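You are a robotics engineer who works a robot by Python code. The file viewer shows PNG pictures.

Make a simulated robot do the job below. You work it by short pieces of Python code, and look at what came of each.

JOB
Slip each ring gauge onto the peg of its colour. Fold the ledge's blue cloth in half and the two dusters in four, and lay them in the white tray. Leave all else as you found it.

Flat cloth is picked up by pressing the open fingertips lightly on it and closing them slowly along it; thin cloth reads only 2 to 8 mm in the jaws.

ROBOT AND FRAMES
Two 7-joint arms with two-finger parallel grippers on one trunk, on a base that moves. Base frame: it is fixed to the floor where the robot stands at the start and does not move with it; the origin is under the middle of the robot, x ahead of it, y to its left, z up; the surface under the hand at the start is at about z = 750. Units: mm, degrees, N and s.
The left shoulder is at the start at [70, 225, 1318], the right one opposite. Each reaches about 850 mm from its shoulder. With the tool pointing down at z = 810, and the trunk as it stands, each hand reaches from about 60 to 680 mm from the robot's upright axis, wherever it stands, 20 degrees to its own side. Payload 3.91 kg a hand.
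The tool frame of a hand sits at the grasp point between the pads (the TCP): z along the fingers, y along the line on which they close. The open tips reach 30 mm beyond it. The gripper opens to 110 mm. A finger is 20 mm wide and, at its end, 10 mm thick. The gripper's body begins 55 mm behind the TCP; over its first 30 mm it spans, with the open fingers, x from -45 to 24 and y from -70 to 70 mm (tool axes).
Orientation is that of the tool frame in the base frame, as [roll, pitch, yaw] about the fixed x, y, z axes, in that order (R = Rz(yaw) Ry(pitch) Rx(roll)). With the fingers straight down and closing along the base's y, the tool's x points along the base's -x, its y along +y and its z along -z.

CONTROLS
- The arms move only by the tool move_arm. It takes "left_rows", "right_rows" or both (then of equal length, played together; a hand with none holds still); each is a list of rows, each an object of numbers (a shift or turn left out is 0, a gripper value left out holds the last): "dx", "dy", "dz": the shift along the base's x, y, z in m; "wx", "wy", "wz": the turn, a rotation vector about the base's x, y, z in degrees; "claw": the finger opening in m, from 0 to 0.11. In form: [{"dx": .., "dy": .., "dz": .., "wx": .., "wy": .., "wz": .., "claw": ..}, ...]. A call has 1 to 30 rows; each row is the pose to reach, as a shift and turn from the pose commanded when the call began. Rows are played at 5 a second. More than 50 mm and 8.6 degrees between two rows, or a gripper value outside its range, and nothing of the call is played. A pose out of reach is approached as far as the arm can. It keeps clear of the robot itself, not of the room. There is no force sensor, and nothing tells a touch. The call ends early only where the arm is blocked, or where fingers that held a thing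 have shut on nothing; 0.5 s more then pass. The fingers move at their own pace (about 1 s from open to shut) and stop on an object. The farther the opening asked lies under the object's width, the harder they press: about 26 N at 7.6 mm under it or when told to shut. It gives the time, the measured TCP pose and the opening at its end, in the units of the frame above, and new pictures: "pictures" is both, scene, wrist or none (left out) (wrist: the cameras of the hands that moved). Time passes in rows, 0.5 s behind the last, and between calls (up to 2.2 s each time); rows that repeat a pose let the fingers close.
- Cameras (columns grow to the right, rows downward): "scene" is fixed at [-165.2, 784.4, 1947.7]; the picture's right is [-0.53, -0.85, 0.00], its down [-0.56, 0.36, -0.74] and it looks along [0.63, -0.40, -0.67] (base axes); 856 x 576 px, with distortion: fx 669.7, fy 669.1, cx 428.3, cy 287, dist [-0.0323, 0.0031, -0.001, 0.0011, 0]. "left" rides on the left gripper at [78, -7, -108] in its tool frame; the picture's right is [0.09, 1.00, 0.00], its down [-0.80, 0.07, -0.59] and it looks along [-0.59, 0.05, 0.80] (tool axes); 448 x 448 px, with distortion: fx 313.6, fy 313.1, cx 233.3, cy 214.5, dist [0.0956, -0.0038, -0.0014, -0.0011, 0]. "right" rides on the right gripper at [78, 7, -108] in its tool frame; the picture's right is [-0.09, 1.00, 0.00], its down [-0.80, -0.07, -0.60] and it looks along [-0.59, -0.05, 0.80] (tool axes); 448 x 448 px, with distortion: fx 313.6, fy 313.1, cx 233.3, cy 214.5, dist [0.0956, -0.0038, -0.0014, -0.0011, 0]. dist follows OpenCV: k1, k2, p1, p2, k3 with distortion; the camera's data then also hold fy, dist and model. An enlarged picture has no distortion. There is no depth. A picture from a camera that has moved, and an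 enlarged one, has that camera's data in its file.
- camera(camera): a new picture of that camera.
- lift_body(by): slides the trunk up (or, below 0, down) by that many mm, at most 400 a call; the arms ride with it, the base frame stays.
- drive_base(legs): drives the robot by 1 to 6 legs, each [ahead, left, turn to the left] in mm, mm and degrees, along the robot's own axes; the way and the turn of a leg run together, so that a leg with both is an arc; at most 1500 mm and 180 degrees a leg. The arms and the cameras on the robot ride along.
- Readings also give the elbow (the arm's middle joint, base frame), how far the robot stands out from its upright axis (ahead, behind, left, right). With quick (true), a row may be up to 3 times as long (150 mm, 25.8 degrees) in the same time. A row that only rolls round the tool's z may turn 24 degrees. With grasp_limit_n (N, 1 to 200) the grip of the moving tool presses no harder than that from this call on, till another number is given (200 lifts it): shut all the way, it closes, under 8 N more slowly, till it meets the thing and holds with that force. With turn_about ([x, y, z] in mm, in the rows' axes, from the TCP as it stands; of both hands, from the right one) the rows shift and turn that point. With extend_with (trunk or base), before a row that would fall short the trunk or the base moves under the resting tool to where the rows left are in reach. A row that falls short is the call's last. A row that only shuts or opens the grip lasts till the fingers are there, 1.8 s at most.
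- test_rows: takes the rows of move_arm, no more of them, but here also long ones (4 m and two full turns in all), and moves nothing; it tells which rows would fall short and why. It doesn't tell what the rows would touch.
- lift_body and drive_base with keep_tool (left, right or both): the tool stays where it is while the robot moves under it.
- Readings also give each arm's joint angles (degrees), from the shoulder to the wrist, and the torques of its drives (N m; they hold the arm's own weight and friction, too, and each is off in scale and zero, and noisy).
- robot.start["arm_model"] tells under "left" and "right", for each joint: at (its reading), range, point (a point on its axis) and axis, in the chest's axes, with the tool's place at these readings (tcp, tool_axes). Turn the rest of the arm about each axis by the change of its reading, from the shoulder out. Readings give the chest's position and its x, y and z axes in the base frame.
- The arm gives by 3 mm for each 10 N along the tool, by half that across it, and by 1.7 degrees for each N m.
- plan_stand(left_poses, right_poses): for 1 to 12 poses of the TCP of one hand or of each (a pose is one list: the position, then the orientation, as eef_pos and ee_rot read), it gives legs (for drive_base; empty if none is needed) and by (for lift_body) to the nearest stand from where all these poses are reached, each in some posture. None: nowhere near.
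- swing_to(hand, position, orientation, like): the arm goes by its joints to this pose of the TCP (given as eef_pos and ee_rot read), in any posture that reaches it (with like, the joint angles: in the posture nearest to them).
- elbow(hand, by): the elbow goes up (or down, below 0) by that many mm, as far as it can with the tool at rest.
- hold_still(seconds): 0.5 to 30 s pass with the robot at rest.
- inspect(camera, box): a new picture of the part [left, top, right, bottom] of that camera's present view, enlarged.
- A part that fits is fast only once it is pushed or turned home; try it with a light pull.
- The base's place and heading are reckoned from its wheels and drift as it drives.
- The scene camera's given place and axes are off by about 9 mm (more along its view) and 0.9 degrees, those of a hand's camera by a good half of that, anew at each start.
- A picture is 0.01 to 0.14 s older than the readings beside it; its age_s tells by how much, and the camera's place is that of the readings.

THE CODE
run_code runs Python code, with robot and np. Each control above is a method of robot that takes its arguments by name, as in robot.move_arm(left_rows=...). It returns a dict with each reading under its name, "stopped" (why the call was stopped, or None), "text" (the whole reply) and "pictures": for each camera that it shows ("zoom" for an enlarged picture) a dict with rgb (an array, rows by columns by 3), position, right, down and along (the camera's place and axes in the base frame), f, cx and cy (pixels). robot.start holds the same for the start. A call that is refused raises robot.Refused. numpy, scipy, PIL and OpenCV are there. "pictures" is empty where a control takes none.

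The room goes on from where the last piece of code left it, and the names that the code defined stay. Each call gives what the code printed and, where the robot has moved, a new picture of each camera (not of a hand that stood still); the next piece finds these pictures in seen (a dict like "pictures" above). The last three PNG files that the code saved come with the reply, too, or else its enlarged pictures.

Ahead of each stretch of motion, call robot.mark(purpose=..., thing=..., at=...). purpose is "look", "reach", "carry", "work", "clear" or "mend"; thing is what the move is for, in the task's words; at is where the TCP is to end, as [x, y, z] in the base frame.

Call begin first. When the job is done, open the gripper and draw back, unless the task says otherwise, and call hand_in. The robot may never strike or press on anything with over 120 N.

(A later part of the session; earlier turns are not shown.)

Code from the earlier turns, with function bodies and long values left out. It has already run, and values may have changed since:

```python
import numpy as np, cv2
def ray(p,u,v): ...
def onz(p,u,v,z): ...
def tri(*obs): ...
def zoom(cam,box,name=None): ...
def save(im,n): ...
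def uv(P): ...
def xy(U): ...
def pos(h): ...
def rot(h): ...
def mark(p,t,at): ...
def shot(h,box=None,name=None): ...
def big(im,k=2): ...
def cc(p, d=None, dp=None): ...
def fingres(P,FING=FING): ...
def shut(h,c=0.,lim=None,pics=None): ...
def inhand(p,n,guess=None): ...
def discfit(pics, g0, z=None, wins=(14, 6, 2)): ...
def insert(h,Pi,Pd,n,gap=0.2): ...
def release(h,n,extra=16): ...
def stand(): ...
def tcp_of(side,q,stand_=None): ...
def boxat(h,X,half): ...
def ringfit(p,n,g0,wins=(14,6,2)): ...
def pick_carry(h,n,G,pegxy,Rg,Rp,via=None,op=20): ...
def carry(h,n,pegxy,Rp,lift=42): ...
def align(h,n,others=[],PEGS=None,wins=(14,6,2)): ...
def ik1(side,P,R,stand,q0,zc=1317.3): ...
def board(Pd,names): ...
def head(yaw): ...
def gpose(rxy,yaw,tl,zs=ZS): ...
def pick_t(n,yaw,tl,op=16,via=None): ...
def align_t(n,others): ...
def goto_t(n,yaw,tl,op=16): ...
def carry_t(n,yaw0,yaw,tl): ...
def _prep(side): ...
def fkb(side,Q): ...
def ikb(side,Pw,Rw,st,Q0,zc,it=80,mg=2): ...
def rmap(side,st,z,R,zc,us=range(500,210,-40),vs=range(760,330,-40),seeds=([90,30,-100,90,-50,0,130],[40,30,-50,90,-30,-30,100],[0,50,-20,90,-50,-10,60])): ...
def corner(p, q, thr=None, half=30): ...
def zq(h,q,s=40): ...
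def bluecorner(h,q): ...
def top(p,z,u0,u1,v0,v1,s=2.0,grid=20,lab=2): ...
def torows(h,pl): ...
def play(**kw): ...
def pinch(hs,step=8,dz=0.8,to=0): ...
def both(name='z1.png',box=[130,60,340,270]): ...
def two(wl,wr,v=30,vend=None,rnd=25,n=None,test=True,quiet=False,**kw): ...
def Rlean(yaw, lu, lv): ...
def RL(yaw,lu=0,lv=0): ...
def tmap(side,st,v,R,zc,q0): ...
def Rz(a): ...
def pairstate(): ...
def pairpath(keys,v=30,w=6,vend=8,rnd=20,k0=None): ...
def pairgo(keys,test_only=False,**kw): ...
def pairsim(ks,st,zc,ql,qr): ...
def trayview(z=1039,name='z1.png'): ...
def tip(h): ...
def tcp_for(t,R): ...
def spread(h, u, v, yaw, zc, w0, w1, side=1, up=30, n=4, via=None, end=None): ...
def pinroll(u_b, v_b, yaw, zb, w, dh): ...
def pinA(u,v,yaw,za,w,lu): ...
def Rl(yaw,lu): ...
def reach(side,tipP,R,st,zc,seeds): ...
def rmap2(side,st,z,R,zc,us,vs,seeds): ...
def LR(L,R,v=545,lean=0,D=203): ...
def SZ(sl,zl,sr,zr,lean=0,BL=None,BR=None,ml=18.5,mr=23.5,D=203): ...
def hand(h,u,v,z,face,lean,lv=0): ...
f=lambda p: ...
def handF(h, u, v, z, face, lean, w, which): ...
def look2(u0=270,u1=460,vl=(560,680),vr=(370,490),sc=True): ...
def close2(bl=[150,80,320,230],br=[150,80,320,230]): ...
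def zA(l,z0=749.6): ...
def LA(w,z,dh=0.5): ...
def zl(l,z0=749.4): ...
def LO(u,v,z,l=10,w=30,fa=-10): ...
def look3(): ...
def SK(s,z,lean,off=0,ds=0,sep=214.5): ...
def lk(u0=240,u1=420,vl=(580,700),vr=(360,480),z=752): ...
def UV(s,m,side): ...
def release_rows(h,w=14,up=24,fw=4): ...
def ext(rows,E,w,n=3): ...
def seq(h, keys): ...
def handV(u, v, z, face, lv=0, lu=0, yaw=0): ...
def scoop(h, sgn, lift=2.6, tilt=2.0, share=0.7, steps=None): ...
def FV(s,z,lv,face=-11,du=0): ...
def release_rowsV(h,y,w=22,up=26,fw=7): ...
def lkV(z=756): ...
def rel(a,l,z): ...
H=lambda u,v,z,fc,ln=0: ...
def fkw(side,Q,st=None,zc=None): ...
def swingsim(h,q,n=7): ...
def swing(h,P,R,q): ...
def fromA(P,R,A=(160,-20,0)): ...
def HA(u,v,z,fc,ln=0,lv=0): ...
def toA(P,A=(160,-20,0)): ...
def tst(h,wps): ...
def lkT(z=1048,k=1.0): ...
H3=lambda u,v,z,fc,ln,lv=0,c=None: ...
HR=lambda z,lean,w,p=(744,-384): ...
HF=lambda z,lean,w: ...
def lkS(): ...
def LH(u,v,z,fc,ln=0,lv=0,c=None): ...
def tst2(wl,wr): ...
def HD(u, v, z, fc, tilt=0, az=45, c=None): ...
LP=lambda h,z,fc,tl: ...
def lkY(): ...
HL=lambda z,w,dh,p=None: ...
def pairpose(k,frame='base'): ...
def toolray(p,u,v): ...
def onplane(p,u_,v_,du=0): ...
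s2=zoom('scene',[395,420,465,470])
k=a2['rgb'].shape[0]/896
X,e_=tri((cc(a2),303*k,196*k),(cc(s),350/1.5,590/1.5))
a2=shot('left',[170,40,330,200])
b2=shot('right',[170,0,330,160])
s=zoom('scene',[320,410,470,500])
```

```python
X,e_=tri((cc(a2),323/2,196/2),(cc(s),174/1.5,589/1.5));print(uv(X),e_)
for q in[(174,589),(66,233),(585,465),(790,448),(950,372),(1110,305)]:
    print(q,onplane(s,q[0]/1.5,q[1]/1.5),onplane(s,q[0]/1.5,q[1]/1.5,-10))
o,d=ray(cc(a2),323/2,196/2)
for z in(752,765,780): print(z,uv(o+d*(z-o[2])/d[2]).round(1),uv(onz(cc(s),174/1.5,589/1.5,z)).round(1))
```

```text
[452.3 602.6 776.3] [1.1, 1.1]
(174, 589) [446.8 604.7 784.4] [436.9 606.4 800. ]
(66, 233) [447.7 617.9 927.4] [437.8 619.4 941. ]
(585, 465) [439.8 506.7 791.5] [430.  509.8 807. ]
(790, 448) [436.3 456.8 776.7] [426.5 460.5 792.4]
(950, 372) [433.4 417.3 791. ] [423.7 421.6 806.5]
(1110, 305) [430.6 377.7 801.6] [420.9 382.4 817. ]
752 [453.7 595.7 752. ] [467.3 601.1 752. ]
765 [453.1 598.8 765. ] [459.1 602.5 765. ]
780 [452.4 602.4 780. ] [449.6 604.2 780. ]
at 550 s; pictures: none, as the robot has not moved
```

```python
mark('work','yellow duster, lay the far half flat',xy([272,517,880]))
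ks=[[441,505,1000,-4,212,3,0,0,-4],[420,506.5,985,-4,212,3,0,0,-3],[385,509,971,-4,212,3,0,0,-3]]
k1=pairpath(ks,v=11,vend=11,rnd=10)
ks2=[[345,512,944,-4,212,3,0,0,-3],[305,514.5,900,-4,212,2,0,0,-3],[272,517,852,-4,212,0,0,0,-3]]
k2=pairpath(ks2,v=20,vend=8,k0=k1[-1])
pp=[pairpose(k) for k in k1+k2]
la=[(p[0][0],p[0][1],0.) for p in pp];ra=[(p[1][0],p[1][1],0.) for p in pp]
t=play(left=la,right=ra,test=True)
if 'every row' in t['text']: play(left=la,right=ra)
a=shot('left');b=shot('right');s=zoom('scene',[300,425,490,576])
save(np.hstack([big(a['rgb'],2),big(b['rgb'],2)]),'z1.png')
save(cv2.convertScaleAbs(big(s['rgb'],1.5),alpha=1.2),'z2.png')
save(cv2.convertScaleAbs(np.hstack([top(a,752,240,480,460,660,3.5),top(b,752,240,480,330,530,3.5)]),alpha=1.2),'z3.png')
```

```text
18 rows: every row is in reach
left uvz [279.6 623.2 881.1] rpy [179.7   0.2  76.1] w 1.8 q [  71.   50. -120.  105.  -48.  -23.    8.] el [  84.  744. 1323.]
right uvz [263.6 411.9 883.5] rpy [179.9  -0.1  76.3] w 2.0 q [  65.  -10. -123.   94.  -63.  -27.  -33.] el [ 508.  313. 1266.]
t 554.3 base uv [151.9 235.6] 38.2 chest z 1400.0 stopped None
at 554 s; pictures: scene, right, left, z1.png, z2.png, z3.png
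```

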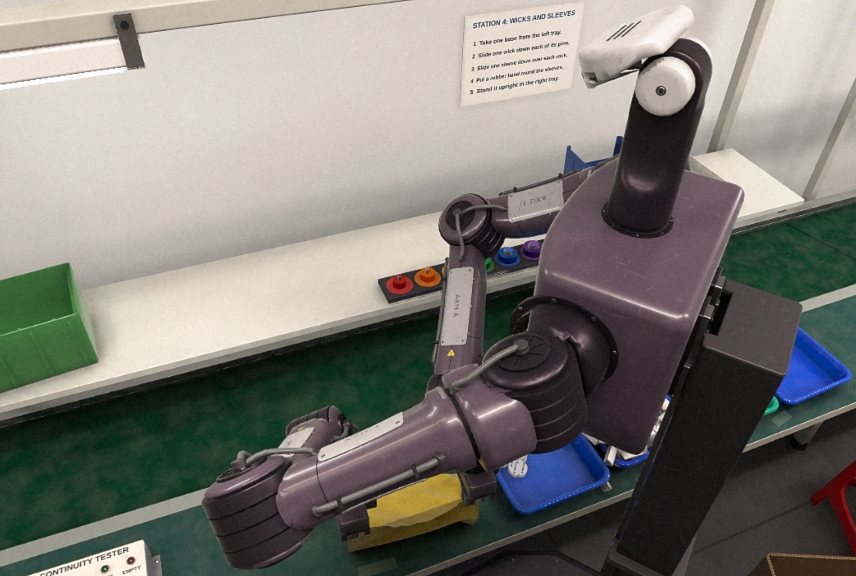

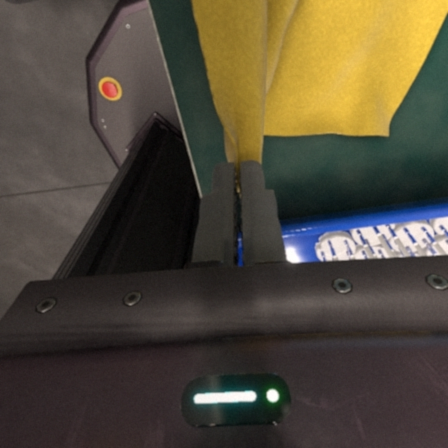

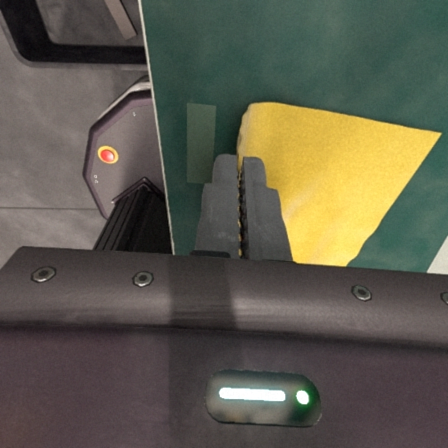

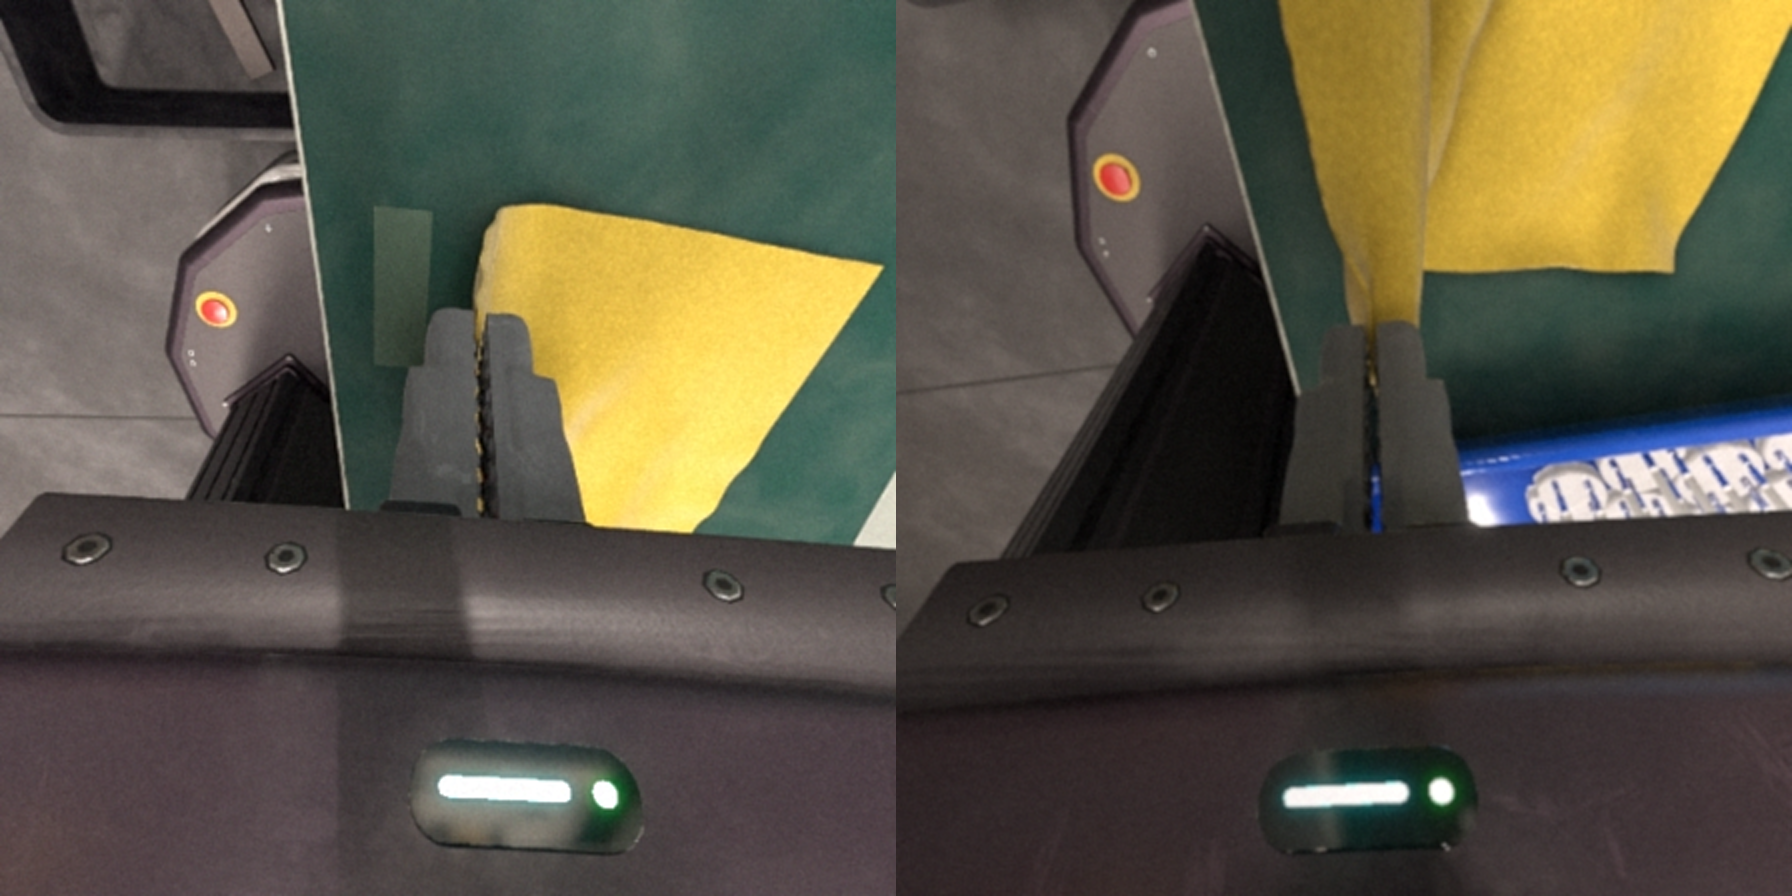

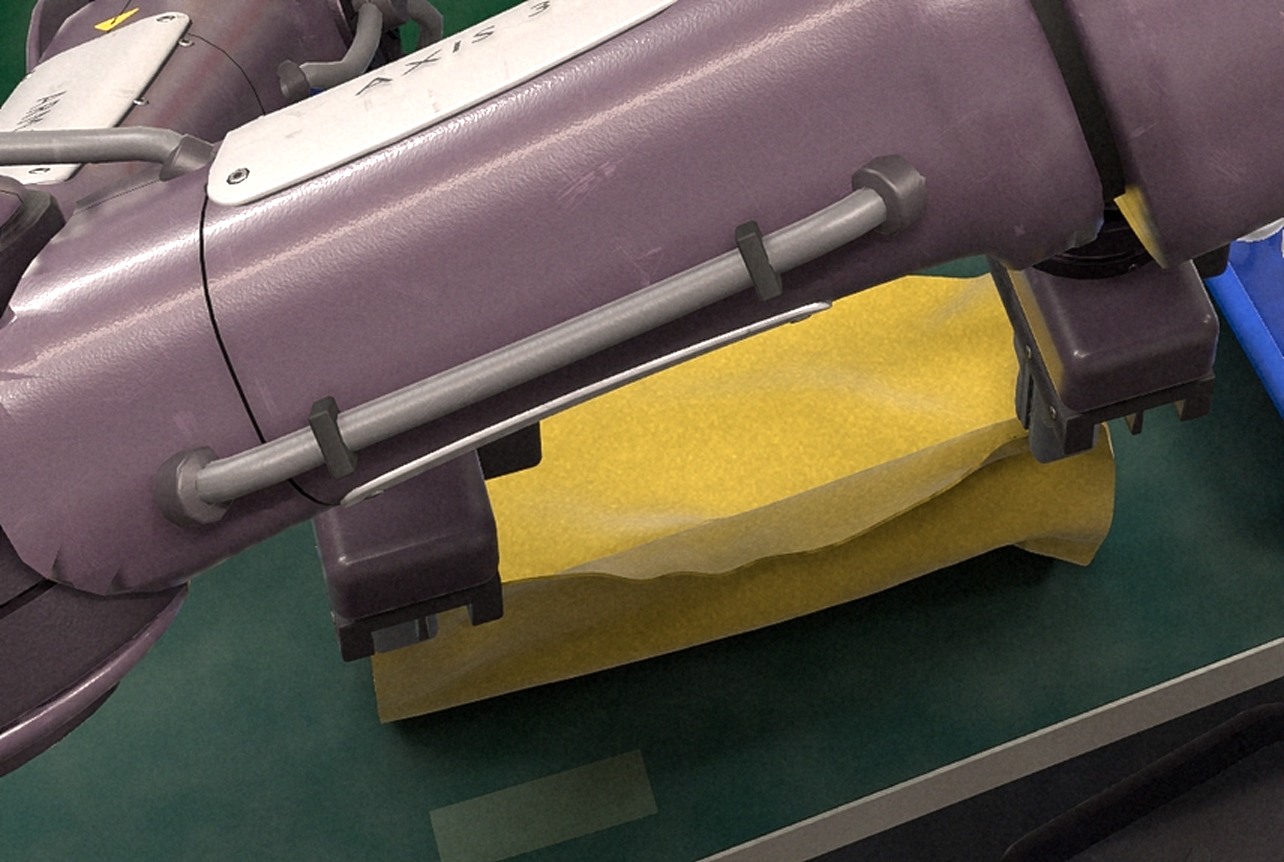

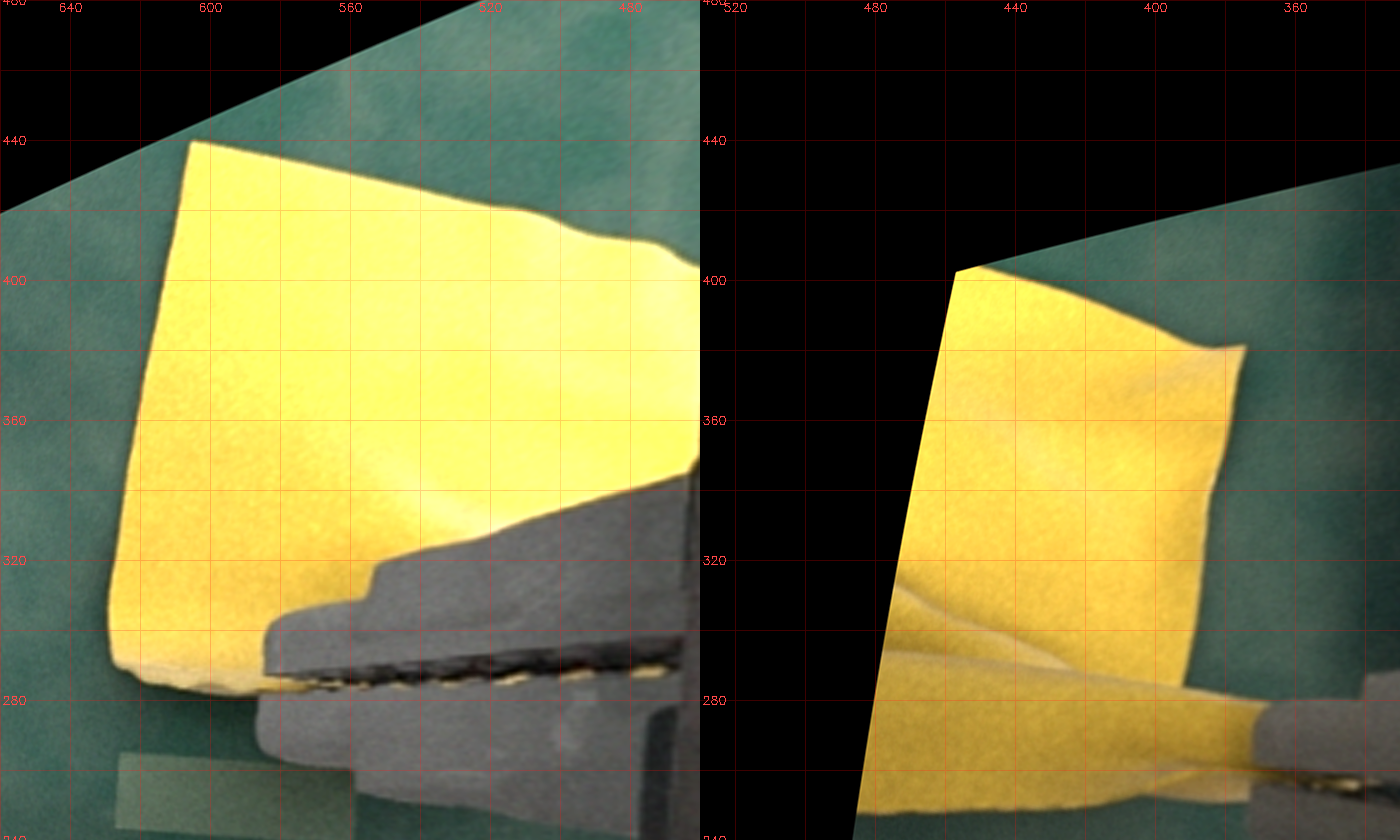

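```python
b2=shot('right',[240,0,448,170]);a2=shot('left',[230,80,448,280])
save(np.hstack([cv2.convertScaleAbs(big(a2['rgb'],2),alpha=0.9),cv2.convertScaleAbs(big(b2['rgb'],2),alpha=1.2)]),'z1.png')
print(uv(onz(cc(a),883/2,266/2,753)),uv(onz(cc(b),(1674-896)/2,272/2,756)),uv(onz(cc(b),(1674-896)/2,272/2,762)))
```

```text
[439.2 605.6 753. ] [380.2 376.  756. ] [377.5 379.  762. ]
at 554 s; pictures: z1.png
```

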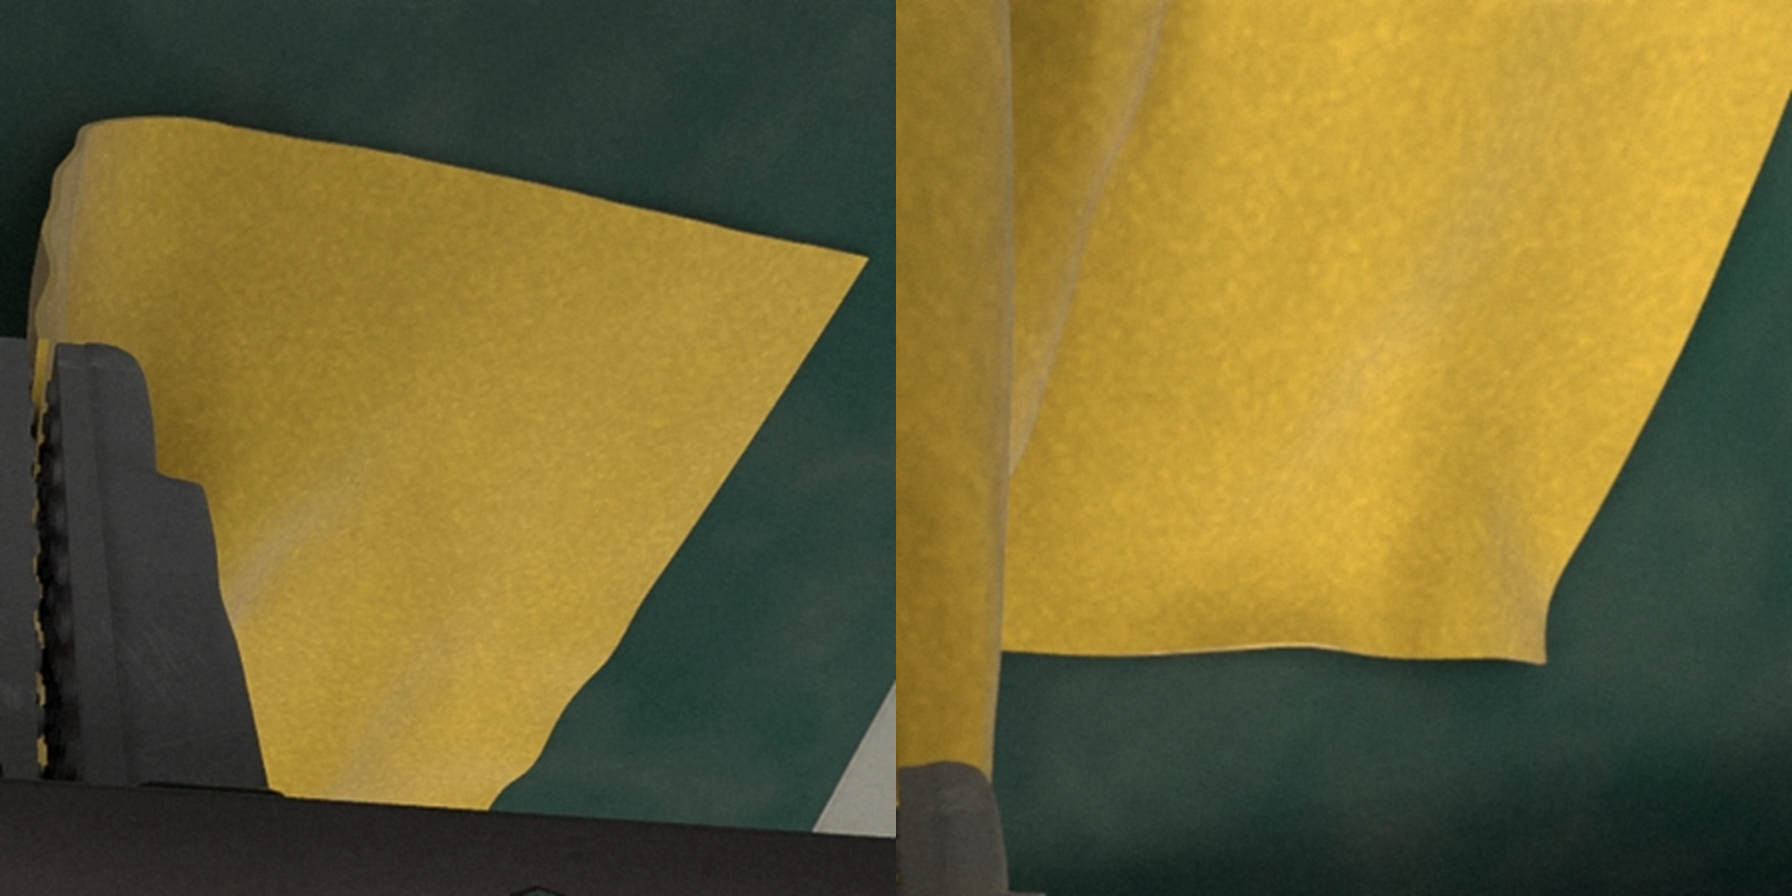

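```python
alY=np.array([np.cos(np.radians(-10.5)),np.sin(np.radians(-10.5))]);FLt=np.array([310.7,616.5]);FRt=np.array([256.5,413.5])
def LR(L,Rr,lean,d3=211.5):
    L=np.array(L,float);Rr=np.array(Rr,float);c=(L+Rr)/2;d=L-Rr
    return [c[0],c[1],c[2],np.degrees(np.arctan2(-d[0],d[1])),np.sqrt(d3**2-d[2]**2),lean,0,0,d[2]]
def AK(l,r_,lean): return LR([*(FLt+alY*l[0]),752+l[1]],[*(FRt+alY*r_[0]),752+r_[1]],lean)
ks=[AK((-22,100),(-30,110),0),AK((5,100),(5,115),-7),AK((41,84),(48,97),-15),AK((72,54),(85,62),-20),AK((90,28),(106,30),-22)]
print(np.array(ks).round(1))
mark('work','yellow duster, first fold',xy([400,494,790]))
r=pairgo(ks,v=22,vend=7,rnd=14)
a=shot('left');b=shot('right');s=zoom('scene',[300,425,490,576])
save(np.hstack([big(a['rgb'],2),big(b['rgb'],2)]),'z1.png')
save(cv2.convertScaleAbs(big(s['rgb'],1.5),alpha=1.2),'z2.png')
save(cv2.convertScaleAbs(np.hstack([top(a,752,280,480,520,660,4),top(b,752,220,420,330,470,4)]),alpha=1.0),'z3.png')
```

```text
[[258.  519.7 857.  -17.1 211.3   0.    0.    0.  -10. ]
 [288.5 514.1 859.5 -14.9 211.   -7.    0.    0.  -15. ]
 [327.4 506.9 842.5 -13.  211.1 -15.    0.    0.  -13. ]
 [360.8 500.7 810.  -11.4 211.3 -20.    0.    0.   -8. ]
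 [380.  497.1 781.  -10.6 211.5 -22.    0.    0.   -2. ]]
11 rows: every row is in reach
left uvz [410.4 598.6 807.4] rpy [-157.8    0.    69.5] w 1.8 q [  60.   -3. -121.   35.  -71.    2.   -2.] el [ 288.  584. 1240.]
right uvz [372.8 389.9 809.6] rpy [-158.1    0.    69.1] w 2.0 q [  61.   18. -124.   86.  -35.   -5.  -67.] el [ 586.  193. 1247.]
t 557.9 base uv [151.9 235.6] 38.2 chest z 1400.0 stopped None
pair [380.5 496.4 780.7 -10.2 211.9 -22.    0.2   0.3  -2.1]
at 558 s; pictures: scene, right, left, z1.png, z2.png, z3.png
```

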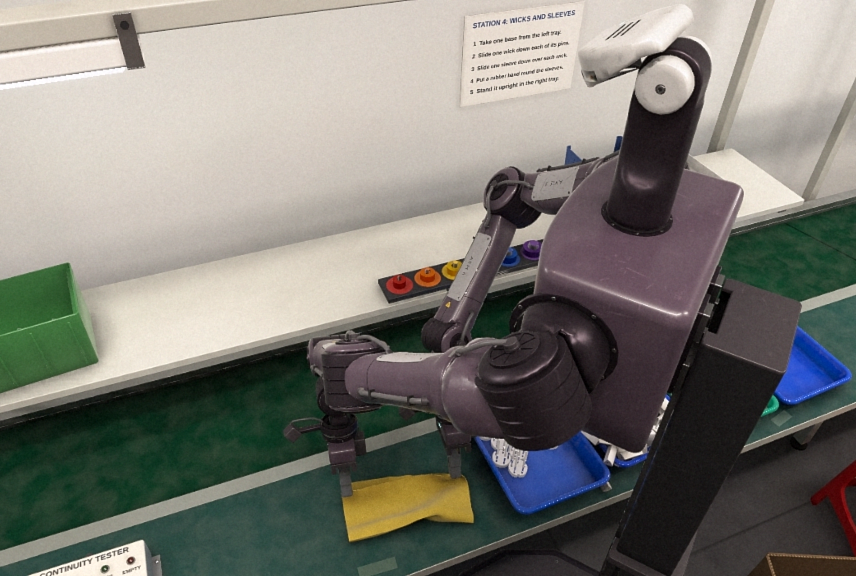

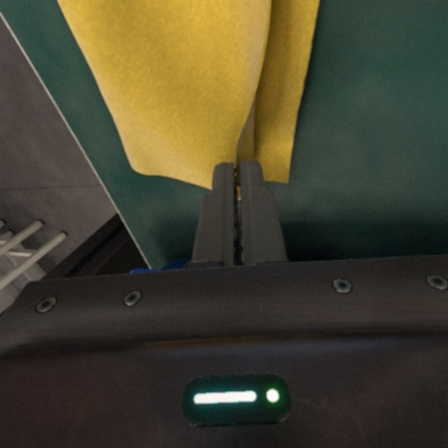

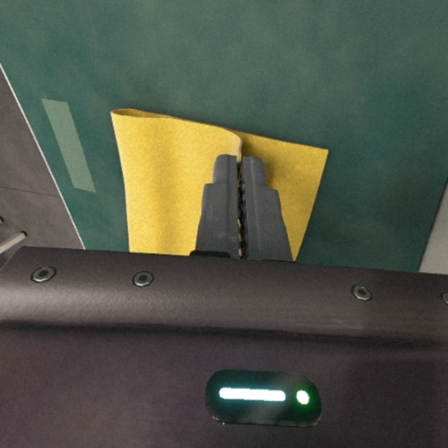

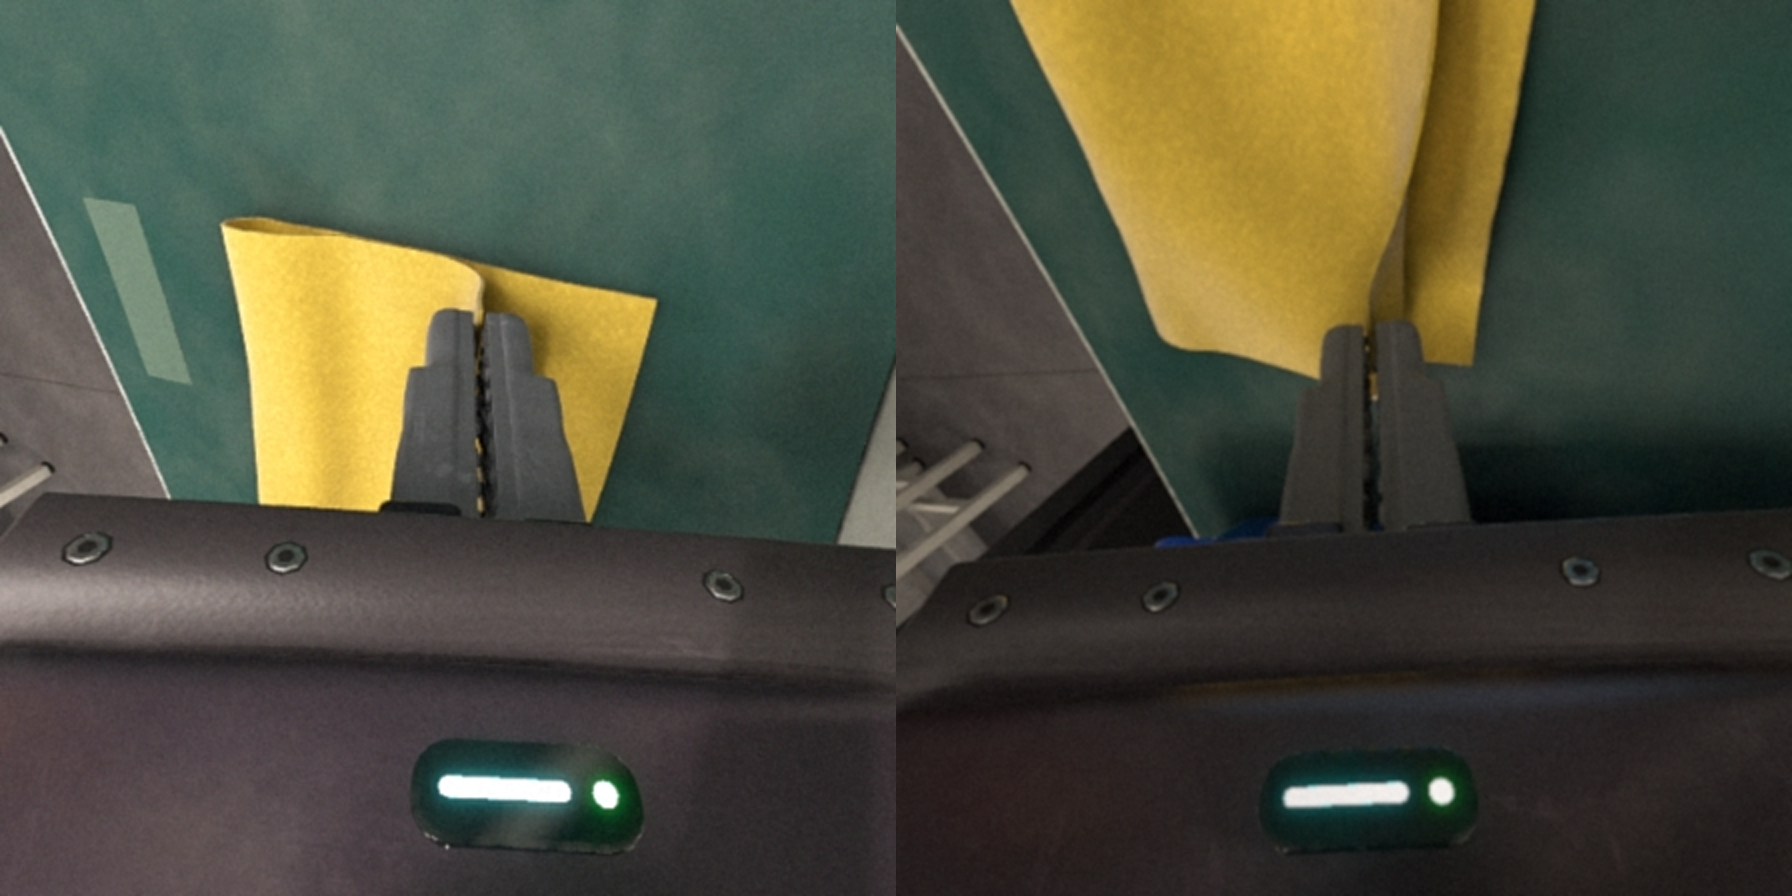

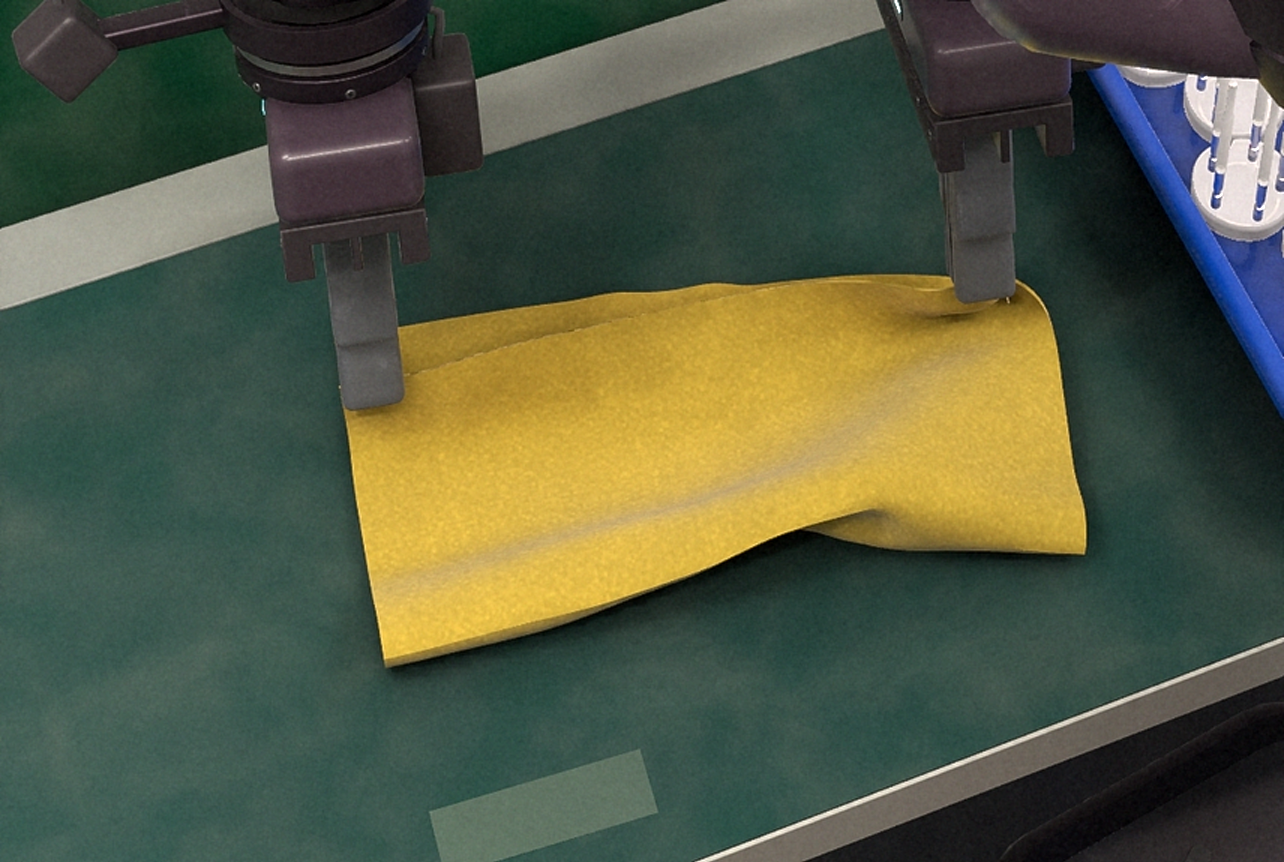

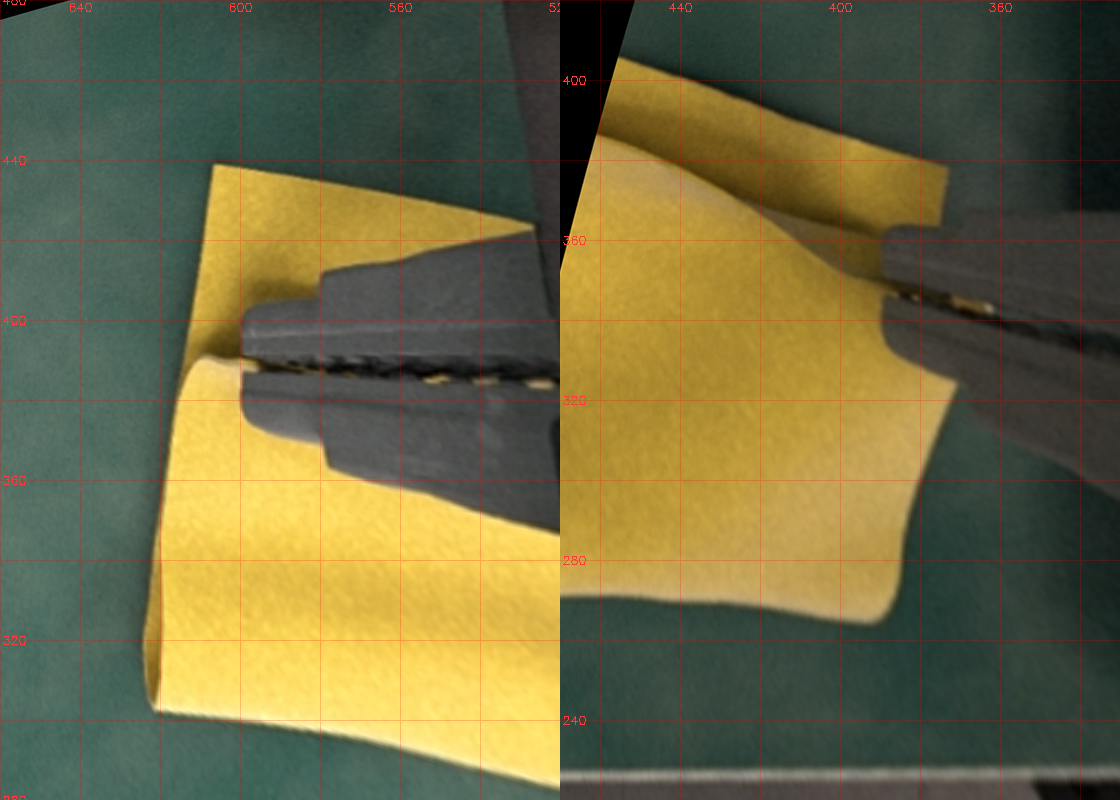

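```python
s2=zoom('scene',[410,465,480,530]);save(cv2.convertScaleAbs(big(s2['rgb'],1.5),alpha=1.5),'z1.png')
b2=shot('right',[170,60,330,220]);a2=shot('left',[170,90,330,250])
save(np.hstack([cv2.convertScaleAbs(big(a2['rgb'],2),alpha=1.1),cv2.convertScaleAbs(big(b2['rgb'],2),alpha=1.7)]),'z2.png')
save(cv2.convertScaleAbs(top(s,756,230,470,340,660,3.5),alpha=1.2),'z3.png')
```

```text
at 558 s; pictures: z1.png, z2.png, z3.png
```

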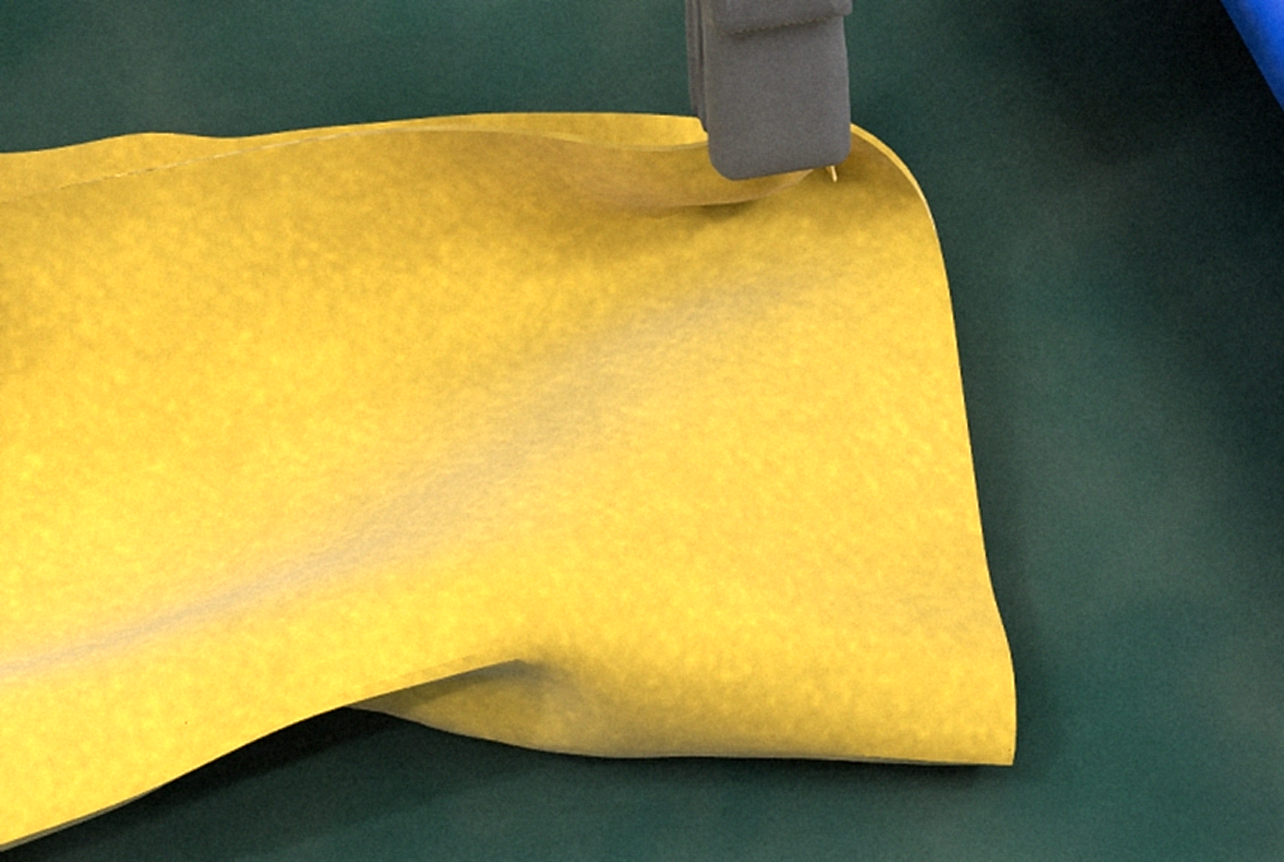

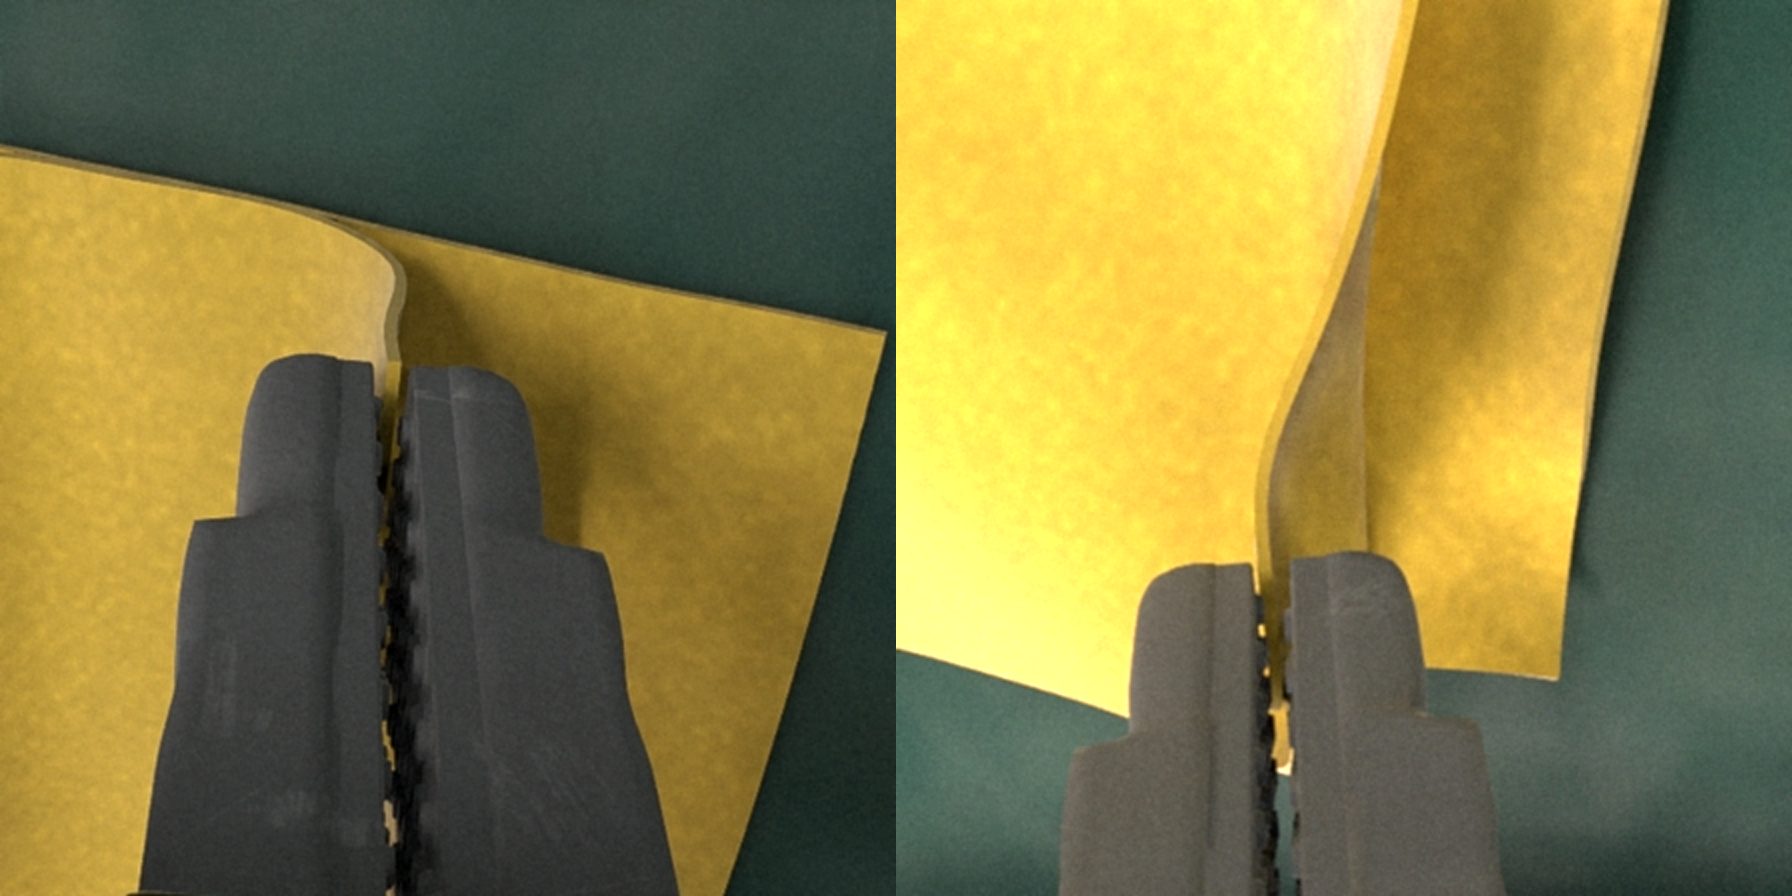

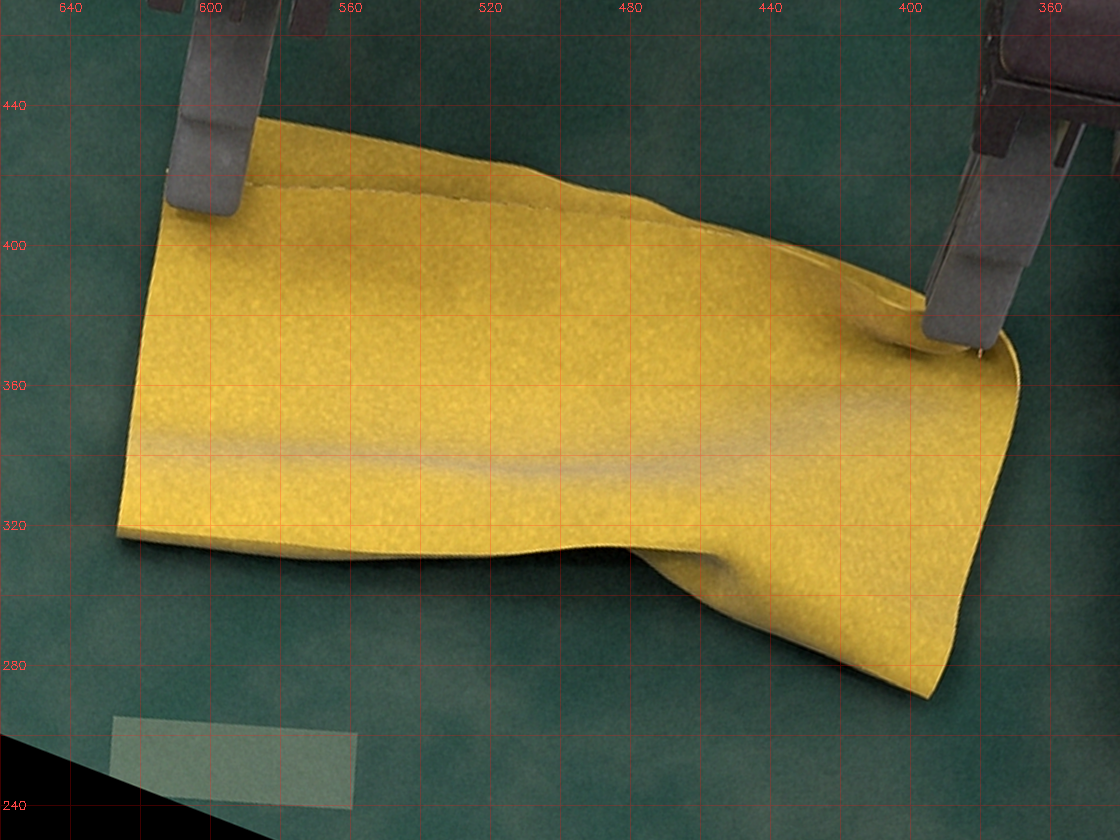

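```python
A=cc(a);B=cc(b);S=cc(s)
print('fold L',[uv(x) if i==0 else x for i,x in enumerate(tri((A,222/2,226/2),(S,385/1.5,662/1.5)))])
print('fold R',[uv(x) if i==0 else x for i,x in enumerate(tri((B,(1162-896)/2,340/2),(S,1085/1.5,552/1.5)))])
print('Y3',uv(onz(A,657/2,299/2,753)),'Y4',uv(onz(B,(1473-896)/2,366/2,753)))
print(tip('left'),tip('right'))
```

```text
fold L [array([314.7, 625.9, 764.1]), [1.3, 1.3]]
fold R [array([270.7, 393.5, 757.2]), [1.3, 1.3]]
Y3 [439.4 607.  753. ] Y4 [379.1 373.1 753. ]
[399.3 600.7 779.6] [361.8 392.1 781.8]
at 558 s; pictures: none, as the robot has not moved
```

```python
mark('work','yellow duster, land first fold',xy([402,493,793]))
r=pairgo([LR([418.5,597.3,762],[366,392,767],-24)],v=12,vend=6)
mark('clear','yellow duster',xy([425,490,830]))
la=release_rowsV('left',-rot('left')[:,1],w=20,up=26,fw=9);ra=release_rowsV('right',-rot('right')[:,1],w=20,up=26,fw=9)
play(left=la,right=ra)
a=shot('left');b=shot('right');s=zoom('scene',[320,445,490,566])
save(np.hstack([big(a['rgb'],2),big(b['rgb'],2)]),'z1.png')
save(cv2.convertScaleAbs(big(s['rgb'],1.5),alpha=1.3),'z2.png')
save(cv2.convertScaleAbs(top(s,756,230,470,340,660,3.5),alpha=1.2),'z3.png')
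```

```text
3 rows: every row is in reach
left uvz [429.9 593.9 788.8] rpy [-156.    -0.2   66.1] w 1.8 q [ 41.  -4. -47.  20. -57. -68. -56.] el [ 253.  549. 1184.]
right uvz [378.5 389.1 794.1] rpy [-155.7   -0.2   66.1] w 2.0 q [  58.   18. -124.   82.  -32.   -2.  -68.] el [ 582.  184. 1238.]
t 561.0 base uv [151.9 235.6] 38.2 chest z 1400.7 stopped None
pair [392.3 494.6 764.1 -14.1 211.2 -24.2   0.2   0.2  -5.4]
left uvz [442.5 590.8 816.2] rpy [-155.9   -0.1   66.1] w 19.8 q [ 42.  -5. -44.  23. -65. -72. -49.] el [ 257.  553. 1188.]
right uvz [390.2 386.  822. ] rpy [-155.7   -0.2   66.1] w 20.0 q [  62.   22. -123.   88.  -34.   -2.  -67.] el [ 597.  172. 1256.]
t 562.9 base uv [151.9 235.6] 38.2 chest z 1400.7 stopped None
at 563 s; pictures: scene, right, left, z1.png, z2.png, z3.png
```

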